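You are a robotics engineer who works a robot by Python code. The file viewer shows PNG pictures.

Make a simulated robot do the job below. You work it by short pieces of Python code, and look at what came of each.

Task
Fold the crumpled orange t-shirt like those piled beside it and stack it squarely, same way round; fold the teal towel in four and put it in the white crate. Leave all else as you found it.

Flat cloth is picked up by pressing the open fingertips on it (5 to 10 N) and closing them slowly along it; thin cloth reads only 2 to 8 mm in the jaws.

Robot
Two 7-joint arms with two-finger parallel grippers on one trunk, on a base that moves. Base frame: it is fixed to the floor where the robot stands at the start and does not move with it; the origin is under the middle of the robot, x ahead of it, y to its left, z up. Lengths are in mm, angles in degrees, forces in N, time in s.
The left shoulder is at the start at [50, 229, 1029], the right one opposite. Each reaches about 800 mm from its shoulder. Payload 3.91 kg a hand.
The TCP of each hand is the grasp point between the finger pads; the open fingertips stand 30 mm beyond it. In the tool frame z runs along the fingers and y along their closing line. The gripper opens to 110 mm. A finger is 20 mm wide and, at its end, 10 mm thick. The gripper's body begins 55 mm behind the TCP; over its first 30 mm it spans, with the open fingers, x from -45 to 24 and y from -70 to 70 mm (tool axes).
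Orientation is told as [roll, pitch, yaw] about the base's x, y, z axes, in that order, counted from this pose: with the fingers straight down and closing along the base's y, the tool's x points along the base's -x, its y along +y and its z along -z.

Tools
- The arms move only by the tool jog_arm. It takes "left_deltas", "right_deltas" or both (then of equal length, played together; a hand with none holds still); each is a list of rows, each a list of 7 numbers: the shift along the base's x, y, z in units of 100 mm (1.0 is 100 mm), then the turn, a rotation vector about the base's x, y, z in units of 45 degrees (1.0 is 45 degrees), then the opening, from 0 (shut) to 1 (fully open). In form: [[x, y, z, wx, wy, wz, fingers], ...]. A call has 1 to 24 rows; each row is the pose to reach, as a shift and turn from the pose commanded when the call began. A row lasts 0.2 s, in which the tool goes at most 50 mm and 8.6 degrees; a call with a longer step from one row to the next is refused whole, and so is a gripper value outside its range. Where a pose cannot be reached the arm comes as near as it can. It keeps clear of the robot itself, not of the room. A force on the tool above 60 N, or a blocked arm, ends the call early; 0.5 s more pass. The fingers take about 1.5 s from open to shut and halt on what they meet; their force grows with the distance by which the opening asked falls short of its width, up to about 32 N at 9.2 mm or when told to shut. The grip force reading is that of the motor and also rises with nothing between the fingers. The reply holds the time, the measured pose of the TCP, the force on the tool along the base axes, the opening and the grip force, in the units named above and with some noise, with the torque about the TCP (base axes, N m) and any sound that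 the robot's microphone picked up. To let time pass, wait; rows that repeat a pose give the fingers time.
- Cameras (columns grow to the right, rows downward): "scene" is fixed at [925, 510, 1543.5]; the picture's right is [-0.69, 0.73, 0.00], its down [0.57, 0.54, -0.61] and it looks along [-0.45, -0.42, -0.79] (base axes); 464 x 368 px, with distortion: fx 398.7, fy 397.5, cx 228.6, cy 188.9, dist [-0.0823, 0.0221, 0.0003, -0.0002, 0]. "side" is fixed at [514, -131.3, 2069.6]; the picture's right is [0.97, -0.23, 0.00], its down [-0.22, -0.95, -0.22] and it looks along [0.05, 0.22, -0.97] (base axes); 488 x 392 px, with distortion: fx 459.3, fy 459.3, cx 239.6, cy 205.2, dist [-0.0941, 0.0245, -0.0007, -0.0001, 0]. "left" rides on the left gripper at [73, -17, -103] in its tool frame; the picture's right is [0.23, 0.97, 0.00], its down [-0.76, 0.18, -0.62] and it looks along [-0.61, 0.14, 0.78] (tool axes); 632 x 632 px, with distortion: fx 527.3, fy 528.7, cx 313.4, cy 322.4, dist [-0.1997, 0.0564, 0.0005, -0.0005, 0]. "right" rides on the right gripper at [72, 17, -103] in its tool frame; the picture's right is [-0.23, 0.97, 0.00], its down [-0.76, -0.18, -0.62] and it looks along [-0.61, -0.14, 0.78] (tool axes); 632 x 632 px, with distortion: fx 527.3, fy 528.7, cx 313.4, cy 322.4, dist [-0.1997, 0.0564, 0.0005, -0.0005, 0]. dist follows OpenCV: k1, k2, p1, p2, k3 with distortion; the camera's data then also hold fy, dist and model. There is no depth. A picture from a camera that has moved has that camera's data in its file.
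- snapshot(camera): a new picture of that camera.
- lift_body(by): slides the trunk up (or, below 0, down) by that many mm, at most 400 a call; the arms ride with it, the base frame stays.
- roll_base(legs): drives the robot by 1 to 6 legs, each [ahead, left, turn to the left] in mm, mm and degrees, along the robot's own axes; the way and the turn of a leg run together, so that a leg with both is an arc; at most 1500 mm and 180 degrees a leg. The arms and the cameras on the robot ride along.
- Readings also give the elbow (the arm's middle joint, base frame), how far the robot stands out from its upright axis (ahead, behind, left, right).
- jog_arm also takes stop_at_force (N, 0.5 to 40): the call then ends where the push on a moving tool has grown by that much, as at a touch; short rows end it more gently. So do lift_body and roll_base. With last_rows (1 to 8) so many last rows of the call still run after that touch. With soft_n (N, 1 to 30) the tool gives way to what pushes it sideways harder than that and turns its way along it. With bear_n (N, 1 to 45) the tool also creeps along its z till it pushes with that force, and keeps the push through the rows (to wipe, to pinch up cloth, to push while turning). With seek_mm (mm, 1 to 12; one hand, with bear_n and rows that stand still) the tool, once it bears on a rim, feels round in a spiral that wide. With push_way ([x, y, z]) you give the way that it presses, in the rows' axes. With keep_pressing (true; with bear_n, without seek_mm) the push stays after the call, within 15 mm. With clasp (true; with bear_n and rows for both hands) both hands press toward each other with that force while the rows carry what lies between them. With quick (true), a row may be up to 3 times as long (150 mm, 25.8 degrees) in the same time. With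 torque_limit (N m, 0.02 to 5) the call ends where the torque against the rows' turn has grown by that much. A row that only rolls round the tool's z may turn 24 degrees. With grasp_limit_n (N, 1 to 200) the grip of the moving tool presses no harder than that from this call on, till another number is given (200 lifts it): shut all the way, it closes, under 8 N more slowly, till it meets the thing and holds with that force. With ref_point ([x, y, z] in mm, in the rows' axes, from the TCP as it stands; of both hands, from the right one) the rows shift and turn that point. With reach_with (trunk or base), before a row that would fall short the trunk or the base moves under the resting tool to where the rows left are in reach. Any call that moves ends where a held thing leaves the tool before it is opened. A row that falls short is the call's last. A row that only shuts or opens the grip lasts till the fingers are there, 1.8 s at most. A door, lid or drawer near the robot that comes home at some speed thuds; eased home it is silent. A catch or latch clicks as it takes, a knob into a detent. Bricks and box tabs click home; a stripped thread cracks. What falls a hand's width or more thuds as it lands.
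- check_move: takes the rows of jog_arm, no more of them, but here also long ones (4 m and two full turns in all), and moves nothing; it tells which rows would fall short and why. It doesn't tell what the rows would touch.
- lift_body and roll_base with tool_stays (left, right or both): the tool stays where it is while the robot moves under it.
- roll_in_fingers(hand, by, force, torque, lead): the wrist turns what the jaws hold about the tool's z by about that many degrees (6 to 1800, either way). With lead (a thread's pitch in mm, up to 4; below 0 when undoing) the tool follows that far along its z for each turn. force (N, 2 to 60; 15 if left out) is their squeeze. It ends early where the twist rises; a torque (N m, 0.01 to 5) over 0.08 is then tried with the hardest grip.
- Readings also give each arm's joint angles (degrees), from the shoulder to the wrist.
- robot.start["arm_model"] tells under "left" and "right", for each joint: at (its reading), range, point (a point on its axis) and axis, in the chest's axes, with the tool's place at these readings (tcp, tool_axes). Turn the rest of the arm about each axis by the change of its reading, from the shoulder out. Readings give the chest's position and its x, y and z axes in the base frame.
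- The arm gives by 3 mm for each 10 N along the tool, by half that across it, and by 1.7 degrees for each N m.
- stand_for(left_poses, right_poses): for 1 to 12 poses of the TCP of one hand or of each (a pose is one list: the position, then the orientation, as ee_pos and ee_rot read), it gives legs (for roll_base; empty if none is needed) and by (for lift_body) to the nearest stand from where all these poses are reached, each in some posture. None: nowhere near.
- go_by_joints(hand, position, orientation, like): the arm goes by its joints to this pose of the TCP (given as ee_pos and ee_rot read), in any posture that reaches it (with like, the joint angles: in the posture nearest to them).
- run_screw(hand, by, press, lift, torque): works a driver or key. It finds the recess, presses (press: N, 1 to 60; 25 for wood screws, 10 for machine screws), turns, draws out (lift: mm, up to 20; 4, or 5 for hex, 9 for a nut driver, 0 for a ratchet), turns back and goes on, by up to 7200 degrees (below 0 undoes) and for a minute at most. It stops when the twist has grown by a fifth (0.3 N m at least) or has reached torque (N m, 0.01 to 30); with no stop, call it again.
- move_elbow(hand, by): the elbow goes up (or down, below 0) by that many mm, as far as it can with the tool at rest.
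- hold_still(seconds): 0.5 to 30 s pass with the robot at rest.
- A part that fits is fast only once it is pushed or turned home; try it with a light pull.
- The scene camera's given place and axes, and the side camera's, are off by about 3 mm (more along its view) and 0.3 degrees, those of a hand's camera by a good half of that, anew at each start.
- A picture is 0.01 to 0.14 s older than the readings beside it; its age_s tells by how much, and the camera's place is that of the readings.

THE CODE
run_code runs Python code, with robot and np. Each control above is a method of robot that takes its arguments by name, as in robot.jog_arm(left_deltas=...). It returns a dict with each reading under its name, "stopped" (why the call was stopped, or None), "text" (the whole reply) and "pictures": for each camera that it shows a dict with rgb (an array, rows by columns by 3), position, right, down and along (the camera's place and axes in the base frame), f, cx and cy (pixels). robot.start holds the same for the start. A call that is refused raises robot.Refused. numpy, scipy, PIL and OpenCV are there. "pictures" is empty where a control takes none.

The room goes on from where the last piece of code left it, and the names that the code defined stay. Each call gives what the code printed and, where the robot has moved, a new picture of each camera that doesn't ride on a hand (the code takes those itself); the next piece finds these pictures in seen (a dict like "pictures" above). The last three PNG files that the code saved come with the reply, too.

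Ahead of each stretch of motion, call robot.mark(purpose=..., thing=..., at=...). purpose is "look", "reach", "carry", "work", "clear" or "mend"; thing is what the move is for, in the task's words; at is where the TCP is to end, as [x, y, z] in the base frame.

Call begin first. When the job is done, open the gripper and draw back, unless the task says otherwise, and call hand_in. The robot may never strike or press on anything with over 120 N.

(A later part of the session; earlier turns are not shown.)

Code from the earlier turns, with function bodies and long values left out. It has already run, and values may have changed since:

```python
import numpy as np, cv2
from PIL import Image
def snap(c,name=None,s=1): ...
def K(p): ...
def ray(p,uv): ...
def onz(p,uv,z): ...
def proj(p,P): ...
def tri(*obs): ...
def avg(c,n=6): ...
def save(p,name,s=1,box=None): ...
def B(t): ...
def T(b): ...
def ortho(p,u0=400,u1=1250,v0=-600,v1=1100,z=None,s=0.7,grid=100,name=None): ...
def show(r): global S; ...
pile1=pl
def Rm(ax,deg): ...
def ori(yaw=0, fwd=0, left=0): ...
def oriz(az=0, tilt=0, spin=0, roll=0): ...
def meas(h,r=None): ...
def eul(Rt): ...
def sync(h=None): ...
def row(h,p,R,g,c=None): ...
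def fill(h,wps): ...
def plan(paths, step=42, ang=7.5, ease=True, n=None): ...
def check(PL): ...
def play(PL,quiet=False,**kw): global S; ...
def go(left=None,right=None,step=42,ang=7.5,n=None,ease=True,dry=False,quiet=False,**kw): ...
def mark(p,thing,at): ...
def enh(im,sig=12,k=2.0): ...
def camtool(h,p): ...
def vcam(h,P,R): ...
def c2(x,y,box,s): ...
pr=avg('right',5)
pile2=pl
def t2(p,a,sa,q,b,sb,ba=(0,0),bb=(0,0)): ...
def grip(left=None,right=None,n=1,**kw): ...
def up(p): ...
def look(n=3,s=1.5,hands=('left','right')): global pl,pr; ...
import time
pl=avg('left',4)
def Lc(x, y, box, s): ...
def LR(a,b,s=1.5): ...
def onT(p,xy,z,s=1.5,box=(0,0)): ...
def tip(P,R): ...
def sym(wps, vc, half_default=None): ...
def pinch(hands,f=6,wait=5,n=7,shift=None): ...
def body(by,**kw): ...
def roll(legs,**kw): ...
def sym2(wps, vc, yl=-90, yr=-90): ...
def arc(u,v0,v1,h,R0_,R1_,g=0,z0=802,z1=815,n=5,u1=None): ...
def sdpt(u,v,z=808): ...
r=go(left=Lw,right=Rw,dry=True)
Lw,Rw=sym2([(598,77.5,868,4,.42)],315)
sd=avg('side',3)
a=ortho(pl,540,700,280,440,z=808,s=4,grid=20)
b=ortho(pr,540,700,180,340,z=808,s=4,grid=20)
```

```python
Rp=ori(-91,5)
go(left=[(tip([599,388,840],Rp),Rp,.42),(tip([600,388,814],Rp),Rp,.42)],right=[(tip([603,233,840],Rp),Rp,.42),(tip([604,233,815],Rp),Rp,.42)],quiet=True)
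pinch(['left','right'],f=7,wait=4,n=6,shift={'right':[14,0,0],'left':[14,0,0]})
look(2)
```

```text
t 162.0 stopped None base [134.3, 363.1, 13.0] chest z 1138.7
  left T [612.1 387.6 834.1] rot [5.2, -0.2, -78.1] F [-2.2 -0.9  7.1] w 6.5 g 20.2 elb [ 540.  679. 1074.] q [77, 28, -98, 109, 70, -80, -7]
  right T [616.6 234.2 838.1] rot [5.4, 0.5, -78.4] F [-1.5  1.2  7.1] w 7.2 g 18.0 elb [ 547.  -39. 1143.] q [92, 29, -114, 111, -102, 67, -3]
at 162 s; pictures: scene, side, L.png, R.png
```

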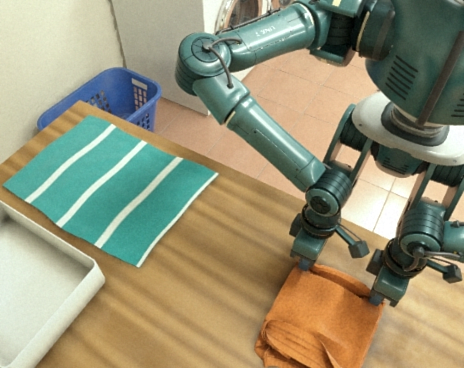

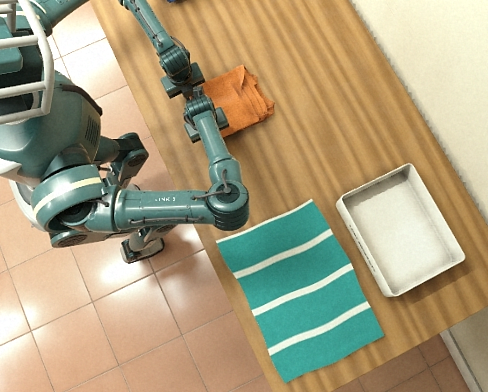

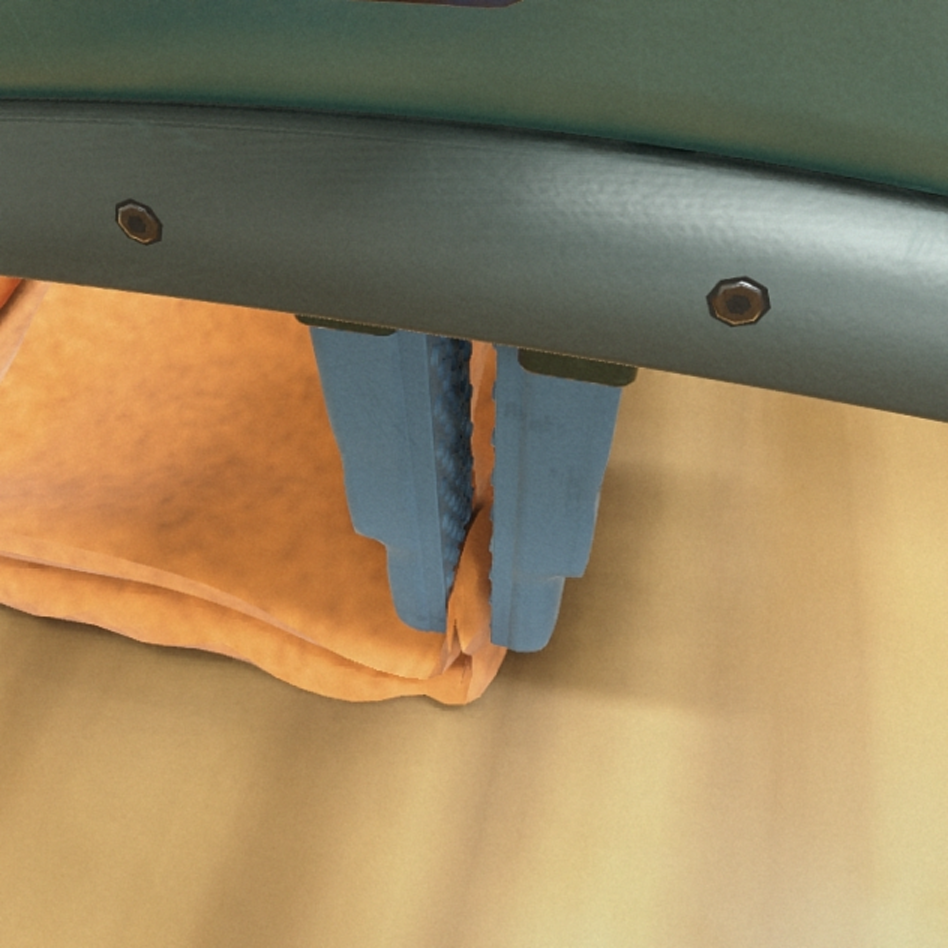

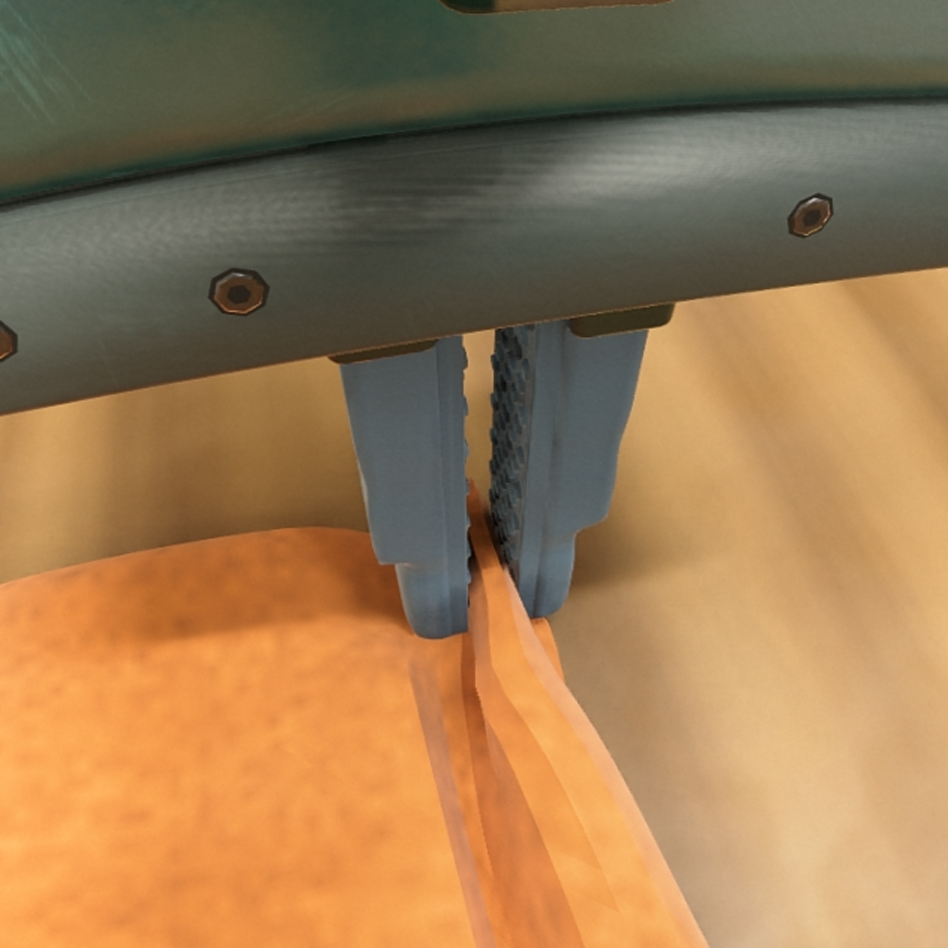

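```python
Lw,Rw=sym2([(635,77,880,3,0),(680,77,1000,0,0),(680,77,1085,0,0)],311)
r=go(left=Lw,right=Rw,dry=True)
if 'every row' in r['text']:
    mark('carry','folded orange t-shirt',Lw[-1][0])
    go(left=Lw,right=Rw,step=26)
    time.sleep(1);look(2);sc=avg('scene',2);save(sc,'sc.png',4,box=(230,120,464,368))
```

```text
9 rows: every row is in reach
t 165.3 stopped None base [134.3, 363.1, 13.0] chest z 1138.3
  left T [ 680.8  388.3 1113.1] rot [0.0, 0.2, -77.0] F [-0.2 -1.1 -0.1] w 6.1 g 19.9 elb [ 544.  647. 1235.] q [109, 21, -86, 85, 107, -102, -24]
  right T [ 680.3  232.6 1111.9] rot [-0.3, -0.3, -77.3] F [ 0.3  0.5 -0.3] w 6.8 g 16.9 elb [ 527.  -21. 1261.] q [116, 26, -96, 88, -67, 97, -27]
at 166 s; pictures: scene, side, L.png, R.png, sc.png
```

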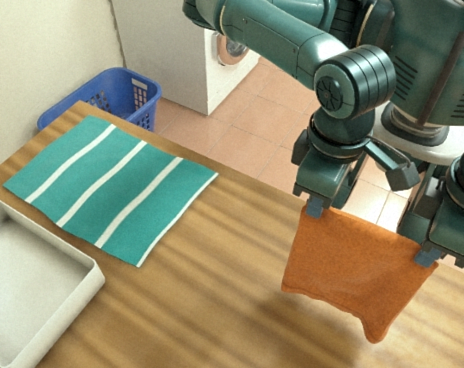

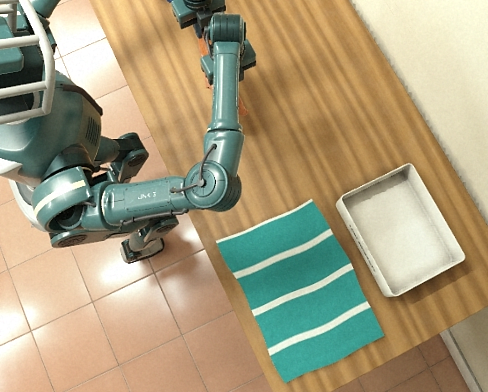

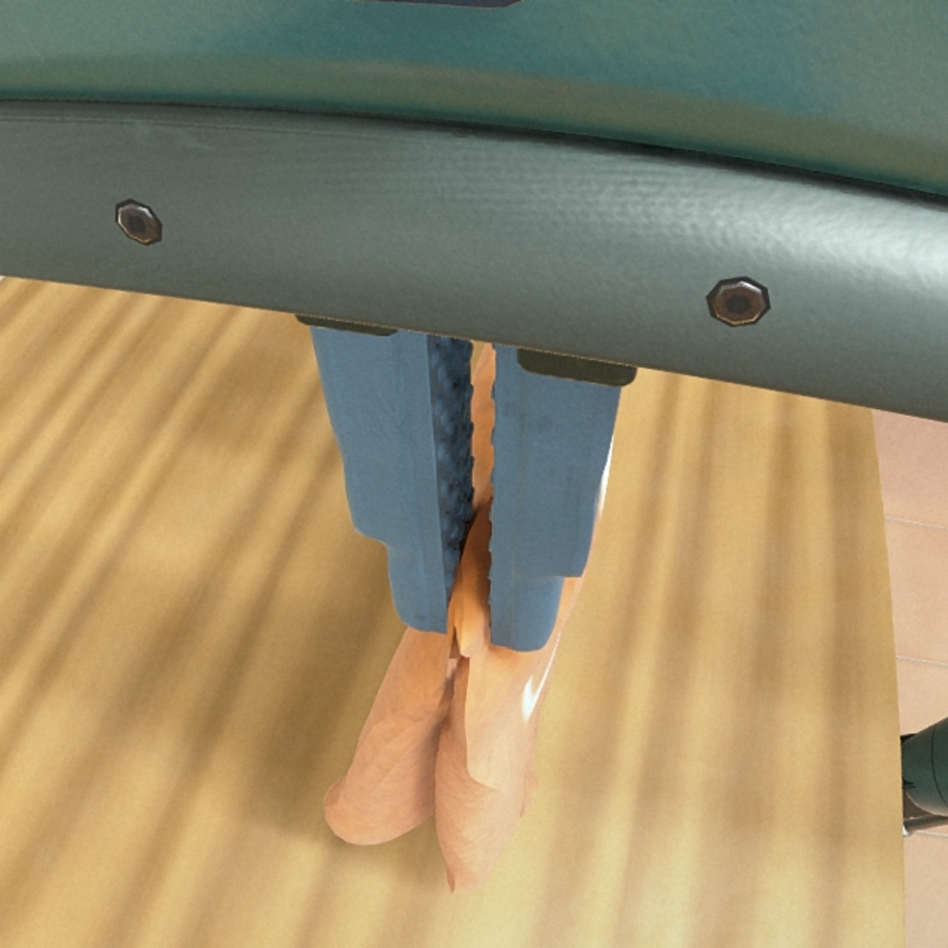

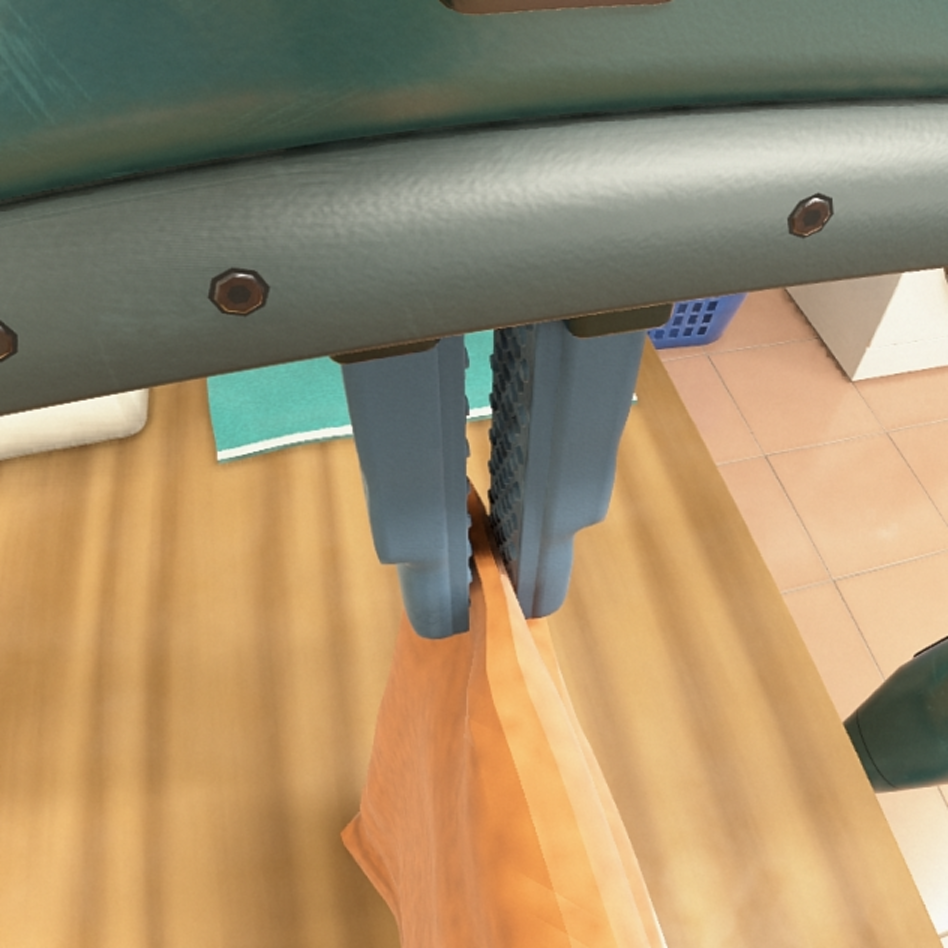

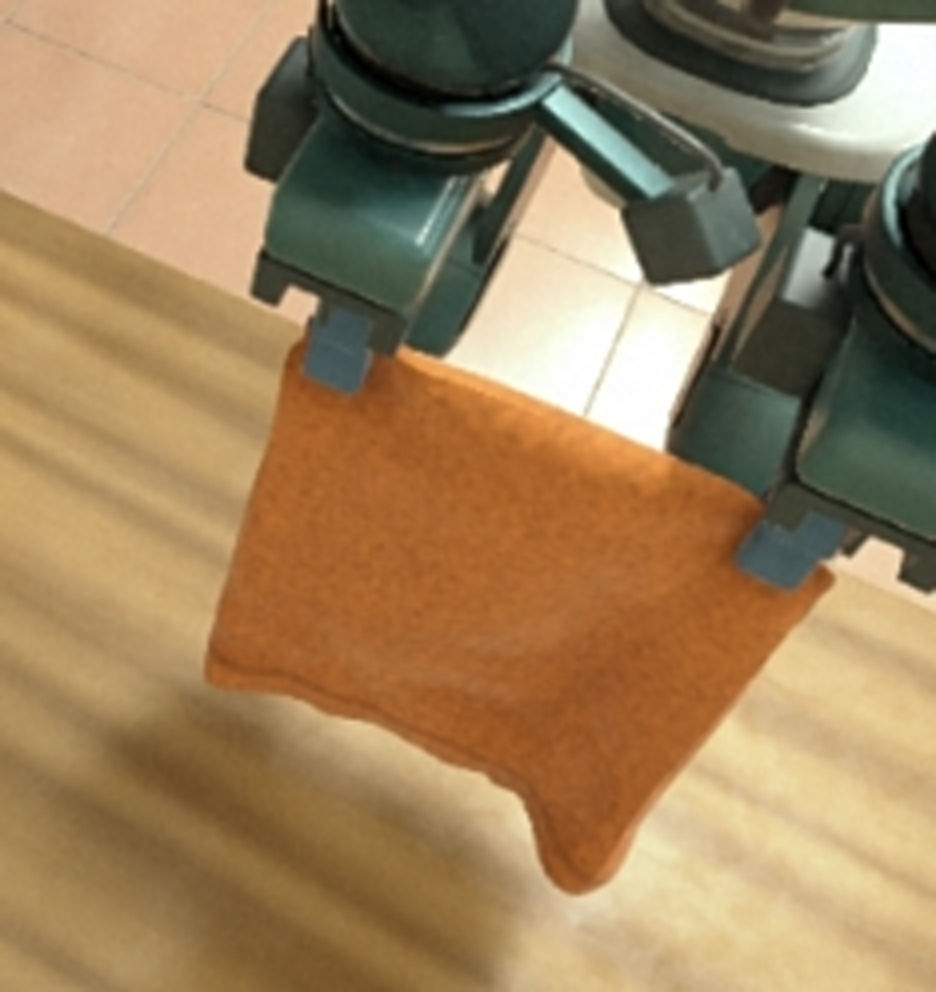

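```python
mark('carry','folded orange t-shirt',[704,878,1113])
roll([[26,488,0]])
time.sleep(1);look(2)
a=ortho(pl,620,940,680,960,z=828,s=2.4,grid=20);b=ortho(pr,620,940,600,880,z=828,s=2.4,grid=20)
Image.fromarray(np.hstack([a,b])).save('o.png')
```

```text
t 174.6 stopped stopped in leg 1: the robot was blocked (the scanner: something stands in the base's way); the commanded pose is now the measured one base [62.9, 776.2, 13.2] chest z 1138.5
  left T [ 700.3  803.9 1112.7] rot [0.0, 0.2, -77.0] F [-0.1 -1.2  0.4] w 6.1 g 18.6 elb [ 564. 1062. 1235.] q [109, 21, -86, 85, 107, -102, -24]
  right T [ 700.   647.5 1111.1] rot [-0.3, -0.3, -77.4] F [ 0.2  0.7 -0.8] w 6.8 g 17.2 elb [ 547.  394. 1260.] q [116, 26, -96, 88, -67, 97, -27]
at 175 s; pictures: scene, side, L.png, R.png, o.png
```

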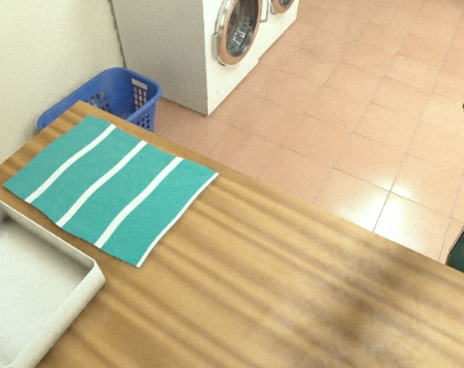

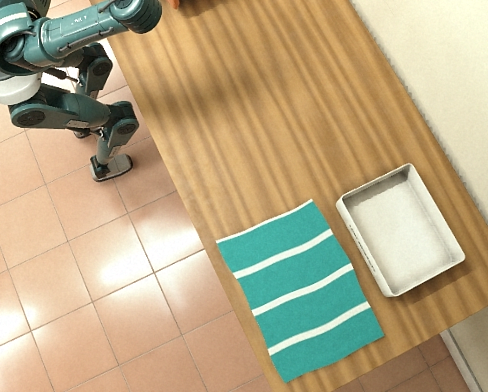

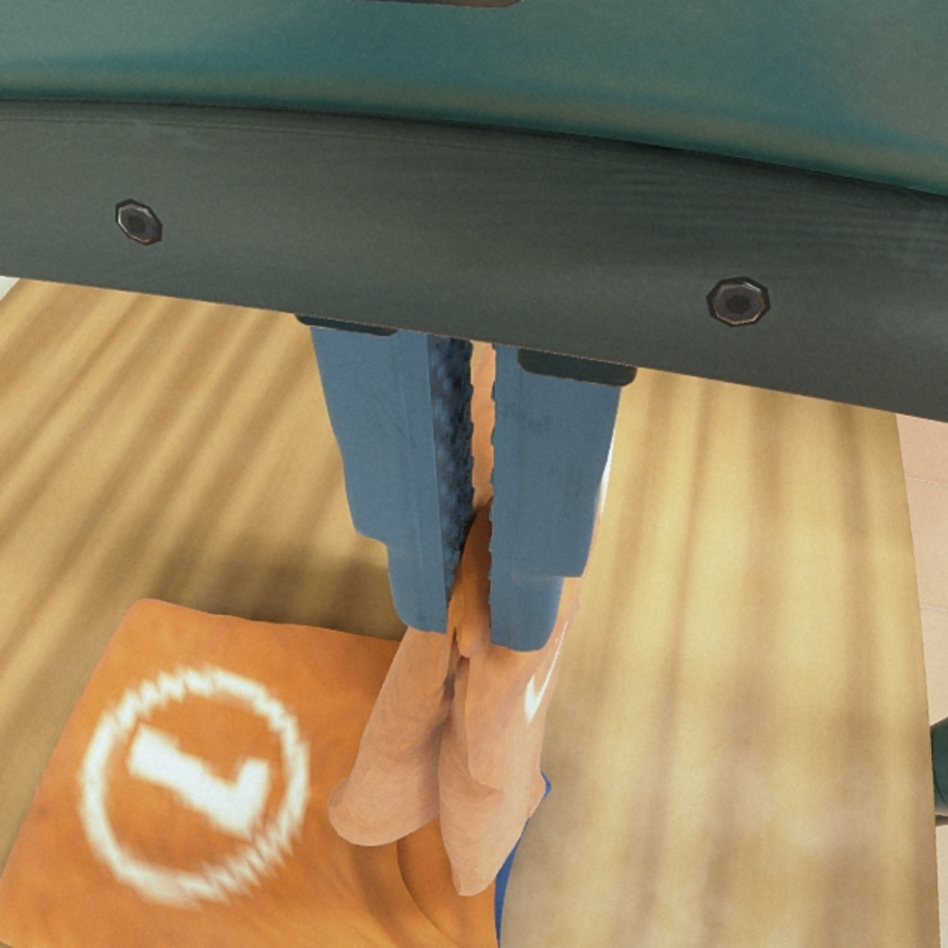

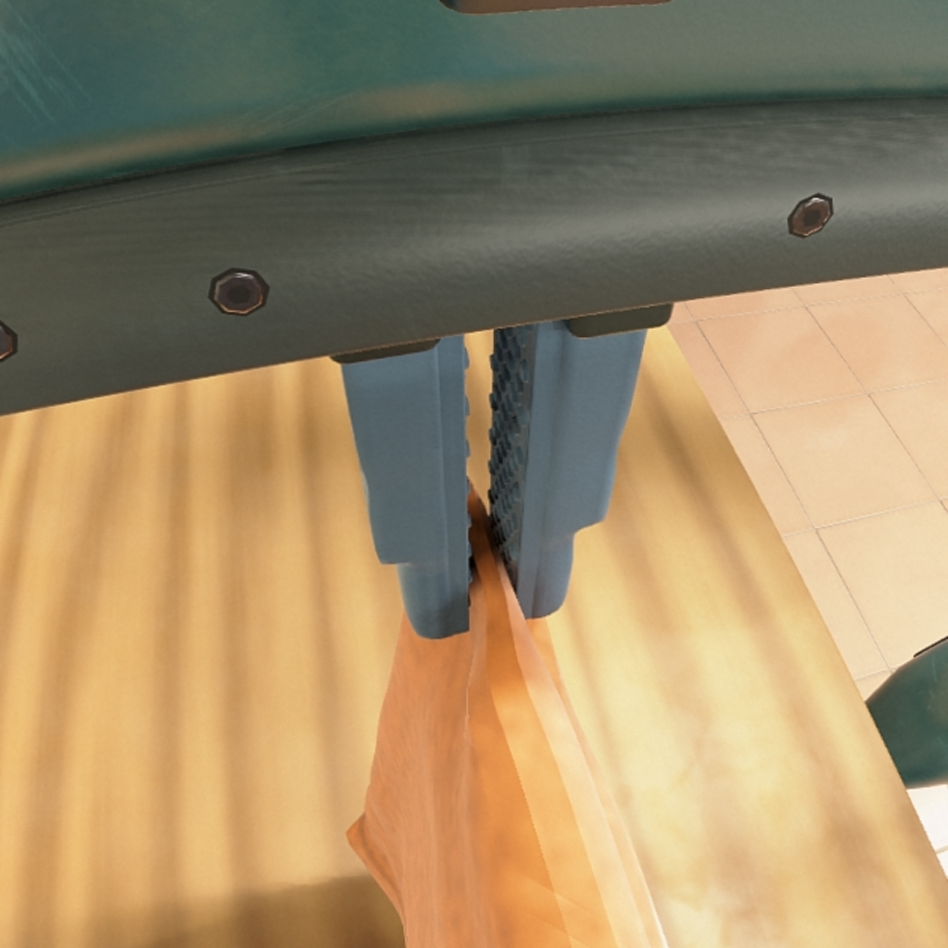

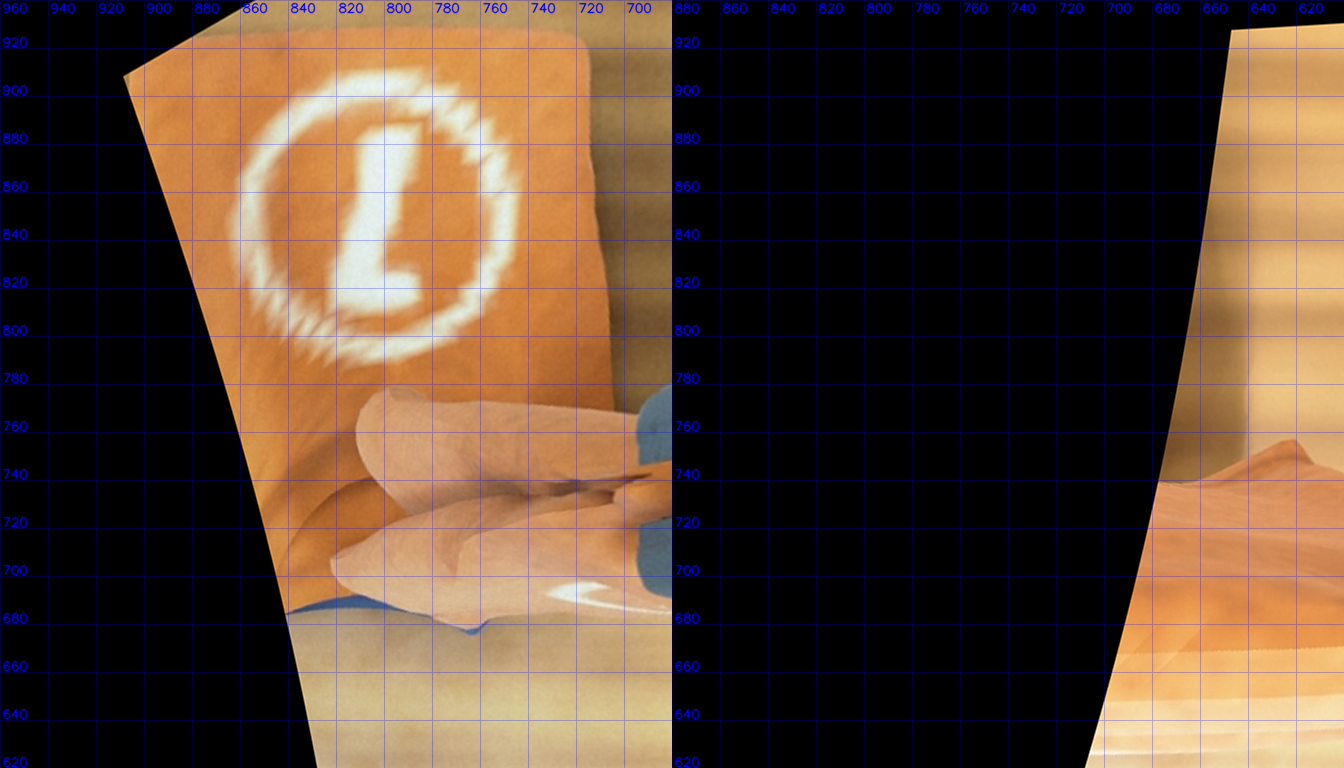

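```python
def pilewp(wps,half=77.5,ang=2.8):
    L=[];R=[];a=np.radians(ang);d=np.array([-np.sin(a),np.cos(a),0])
    for u,z,fw,g in wps:
        c=np.array([u,801.5+(u-700)*np.tan(a),z]);Rr=Rm('z',ang)@ori(-90,fw)
        L.append((tip(c+half*d,Rr),Rr,g));R.append((tip(c-half*d,Rr),Rr,g))
    return L,R
L1,R1=pilewp([(632,1075,-4,0),(628,1034,-5,0)])
L2,R2=pilewp([(725,1009,-5,0),(783,967,0,0),(845,907,10,0),(899,848,20,0)])
r=go(left=L1+L2,right=R1+R2,dry=True)
if 'every row' in r['text']:
    mark('carry','folded orange t-shirt',L2[-1][0])
    go(left=L1,right=R1,step=24,quiet=True)
    go(left=L2[:2],right=R2[:2],step=26)
    look(2)
```

```text
13 rows: every row is in reach
t 178.7 stopped None base [62.9, 776.2, 13.2] chest z 1139.4
  left T [779.8 882.7 996.8] rot [0.0, 0.1, -74.6] F [-0.2 -0.4  0.1] w 6.1 g 19.9 elb [ 566. 1093. 1169.] q [96, 27, -91, 76, 95, -93, -39]
  right T [787.1 728.  996.8] rot [-0.1, 0.1, -74.2] F [ 0.1  0.2 -0.2] w 6.8 g 16.4 elb [ 591.  500. 1197.] q [101, 6, -101, 60, -75, 87, -40]
at 180 s; pictures: scene, side, L.png, R.png
```

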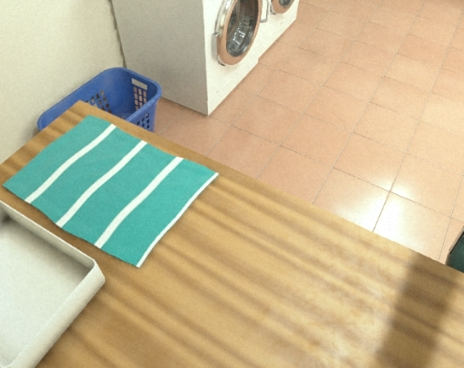

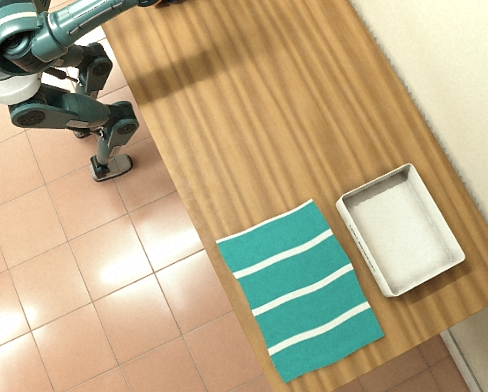

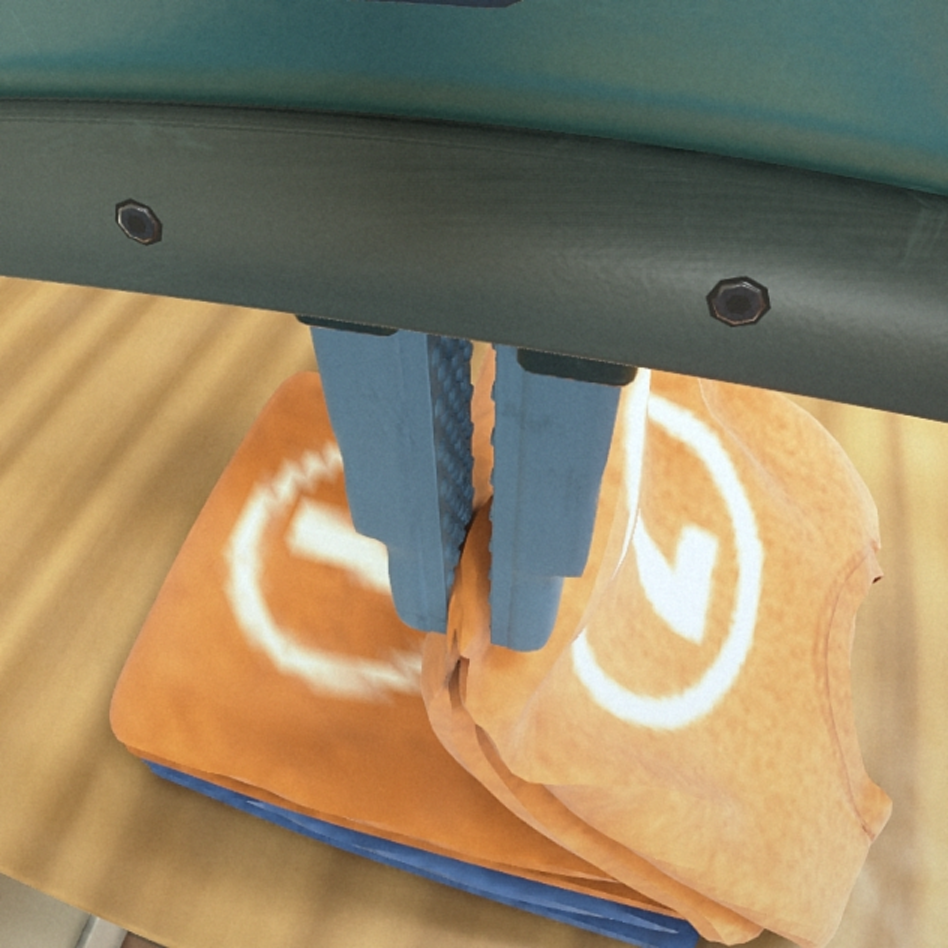

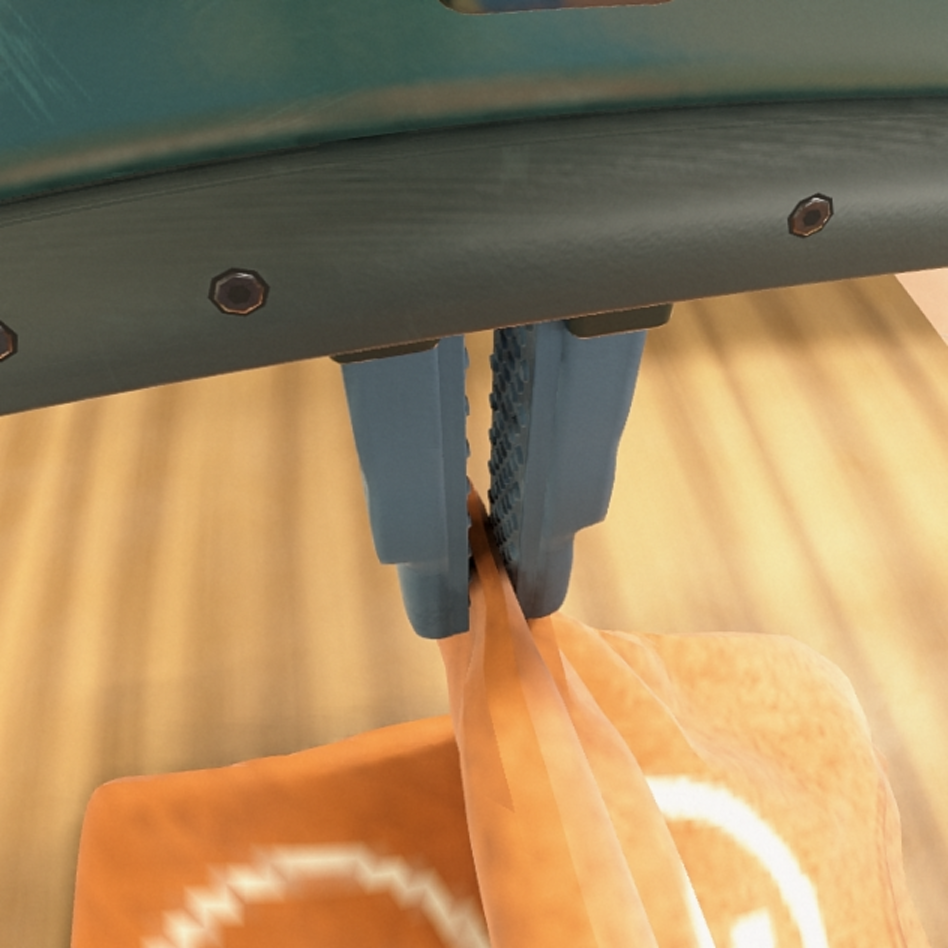

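```python
go(left=L2[2:],right=R2[2:],step=24)
look(2)
a=ortho(pl,720,980,680,960,z=835,s=2.4,grid=20);b=ortho(pr,720,980,600,880,z=835,s=2.4,grid=20)
Image.fromarray(np.hstack([a,b])).save('o.png')
```

```text
t 181.5 stopped None base [62.8, 776.2, 13.2] chest z 1139.1
  left T [883.5 887.3 879.8] rot [20.0, 0.0, -74.6] F [-3.2 -0.7  5.8] w 6.5 g 19.9 elb [ 580. 1058. 1110.] q [85, 20, -97, 60, 76, -66, -44]
  right T [890.3 734.3 881.3] rot [19.9, 0.2, -74.3] F [-4.3 -0.   8.1] w 7.2 g 17.8 elb [ 593.  553. 1120.] q [88, -4, -108, 38, -91, 62, -47]
at 184 s; pictures: scene, side, L.png, R.png, o.png
```

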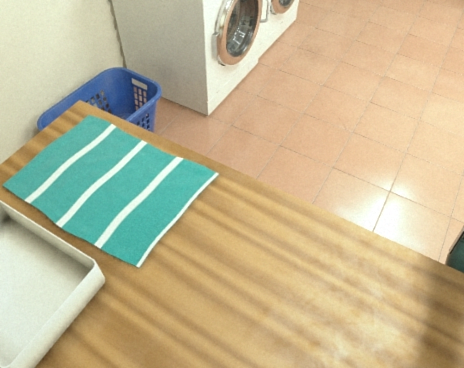

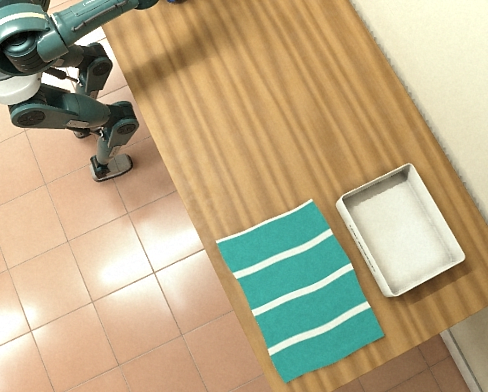

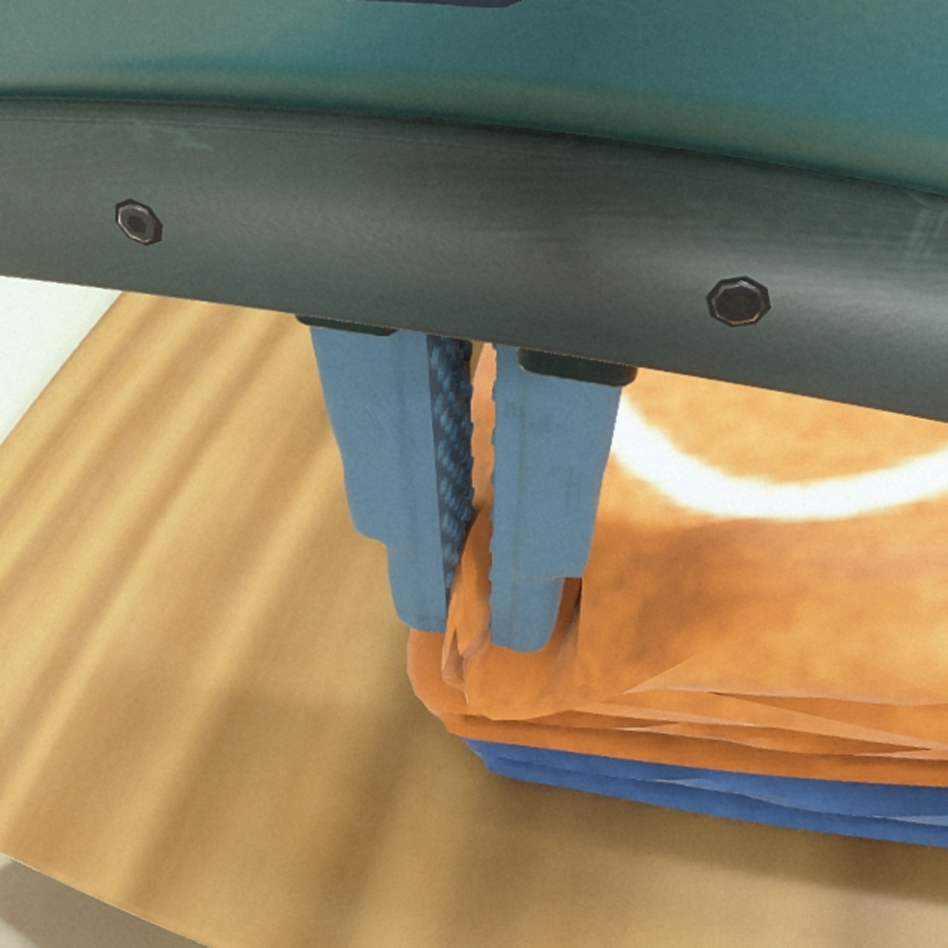

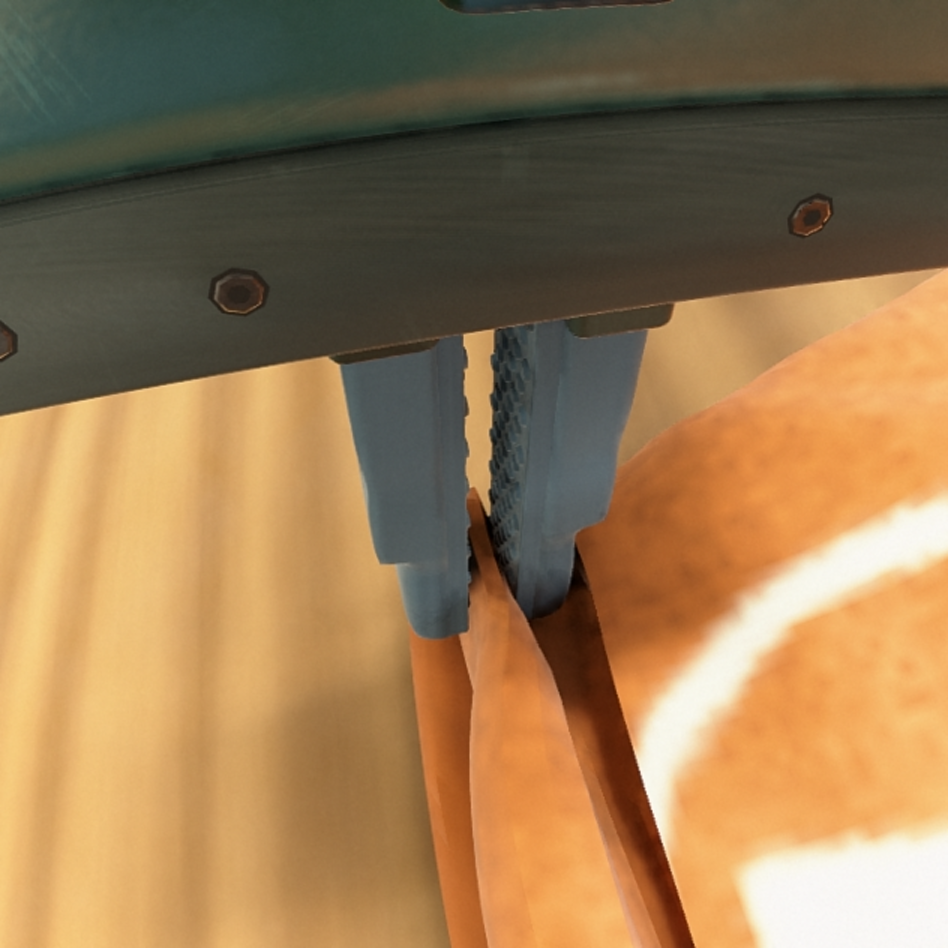

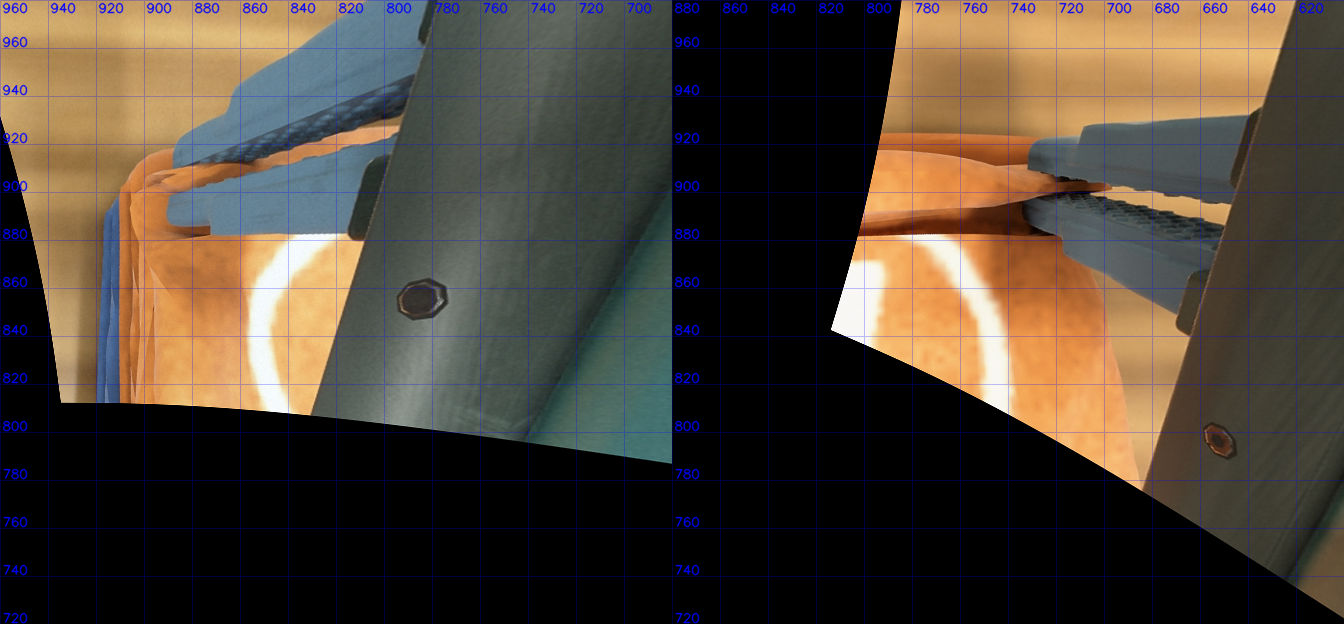

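```python
L3,R3=pilewp([(899,860,20,0.03),(908,864,21,.24)])
L4,R4=pilewp([(925,876,24,.28),(925,925,24,.4)])
L5=[([800,850,1060],ori(-80,5),.9)];R5=[([800,640,1060],ori(-90,5),.7)]
r=go(left=L3+L4+L5,right=R3+R4+R5,dry=True)
if 'every row' in r['text']:
    mark('clear','folded orange t-shirt',L5[-1][0])
    go(left=L3,right=R3,n=4,ease=False,quiet=True)
    go(left=L4+L5,right=R4+R5,step=30)
    look(3)
    ortho(pl,620,980,650,960,z=848,s=2.6,grid=20,name='o.png')
```

```text
9 rows: every row is in reach
t 191.4 stopped None base [62.9, 776.2, 13.2] chest z 1139.2
  left T [ 799.7  850.6 1060.7] rot [5.1, -1.2, -67.3] F [-0.  -0.6  0.5] w 98.8 g 0.1 elb [ 574. 1062. 1200.] q [102, 21, -89, 70, 95, -95, -31]
  right T [ 799.4  640.4 1059.8] rot [5.1, -0.1, -77.1] F [ 0.2 -0.2 -0.2] w 77.9 g 0.0 elb [ 571.  427. 1231.] q [109, 19, -101, 69, -76, 89, -41]
at 191 s; pictures: scene, side, L.png, R.png, o.png
```

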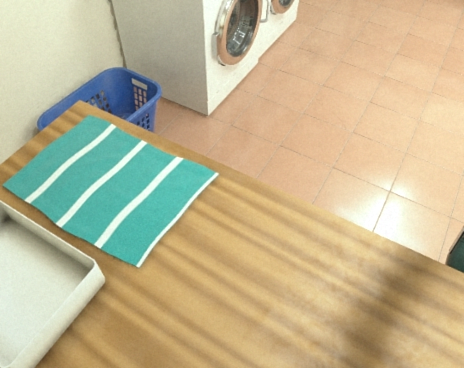

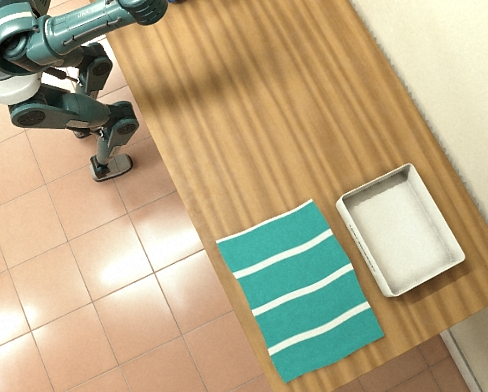

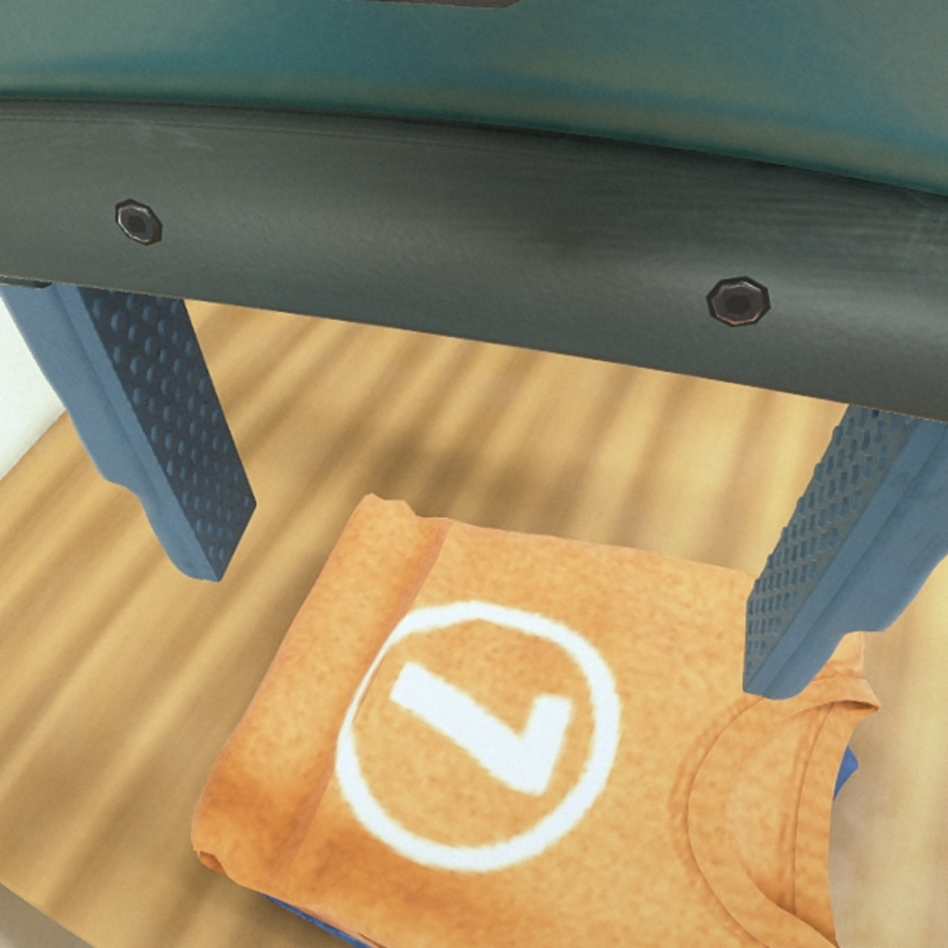

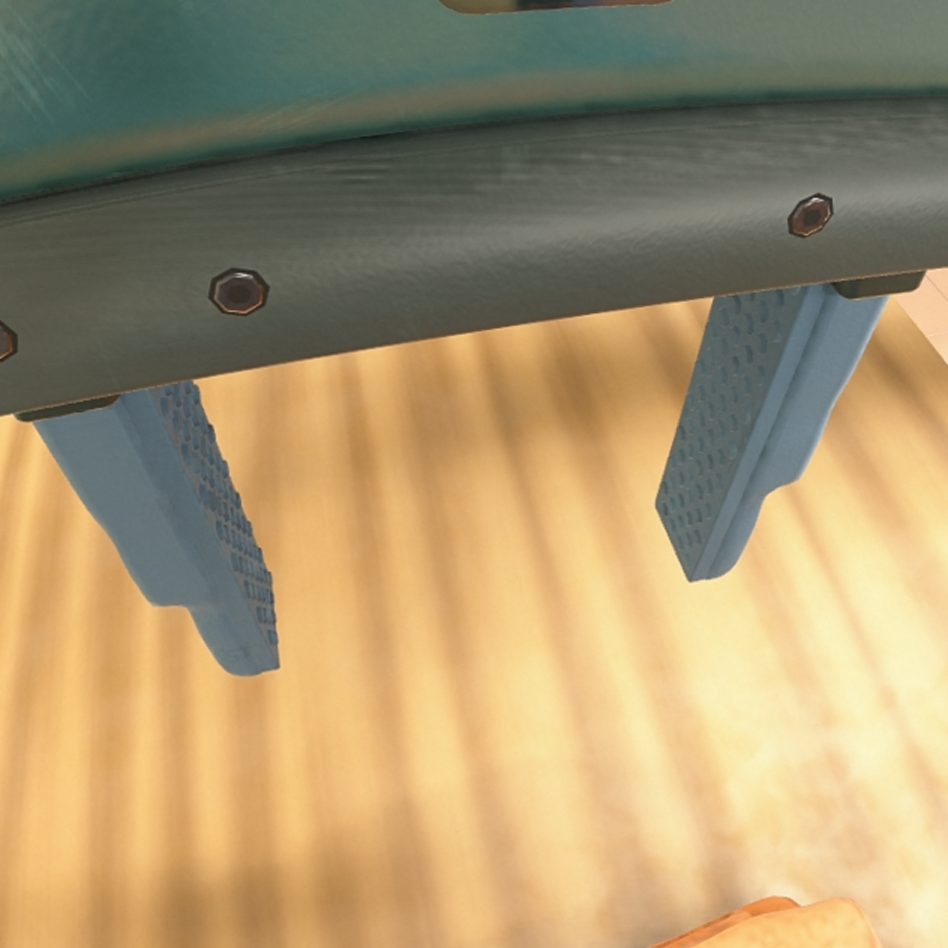

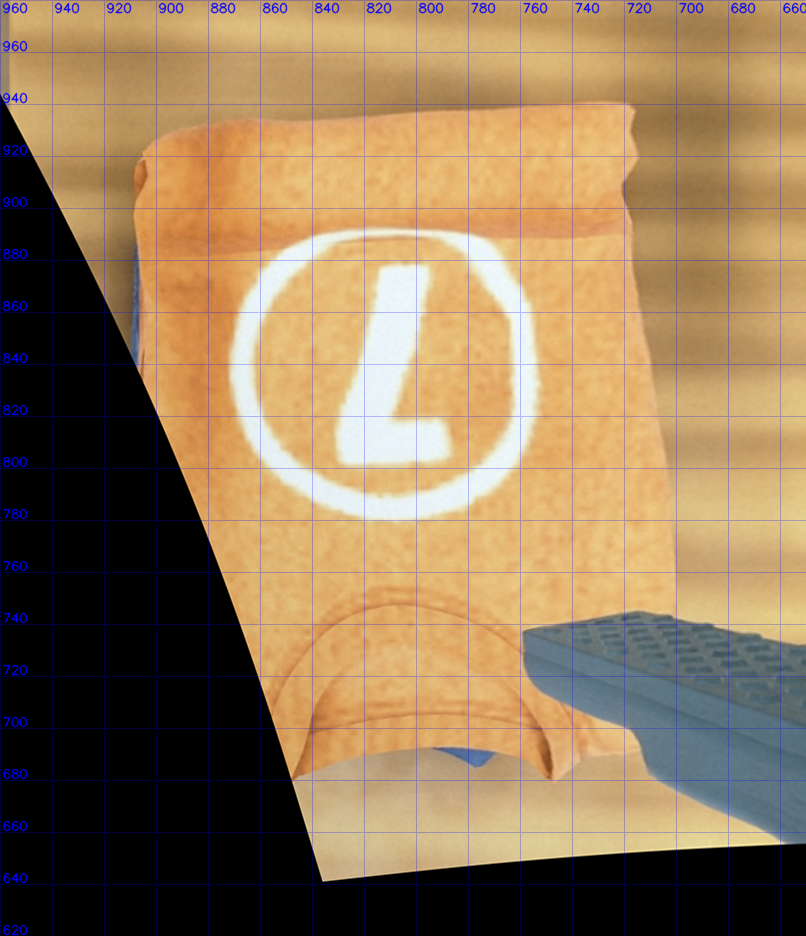

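```python
sd=avg('side',5);sc=avg('scene',5)
print('washer foot',T(onz(sc,[(208,115),(124,88),(275,45)],0)).round())
print('basket rim',T(onz(sc,[(160,88),(120,68),(38,125)],300)).round(), T(onz(sc,[(160,88),(120,68),(38,125)],400)).round())
a=ortho(sd,440,1140,-540,20,z=808,s=1.3,grid=50);b=ortho(sd,440,1140,-540,20,z=892,s=1.3,grid=50)
Image.fromarray(np.hstack([a,b])).save('o.png')
```

```text
washer foot [[ -422.  -699.     0.]
 [ -371. -1285.     0.]
 [-1275.  -693.     0.]]
basket rim [[ -192.  -821.   300.]
 [ -222. -1108.   300.]
 [  310. -1152.   300.]] [[  -95.  -732.   400.]
 [ -122.  -995.   400.]
 [  366. -1036.   400.]]
at 191 s; pictures: o.png
```

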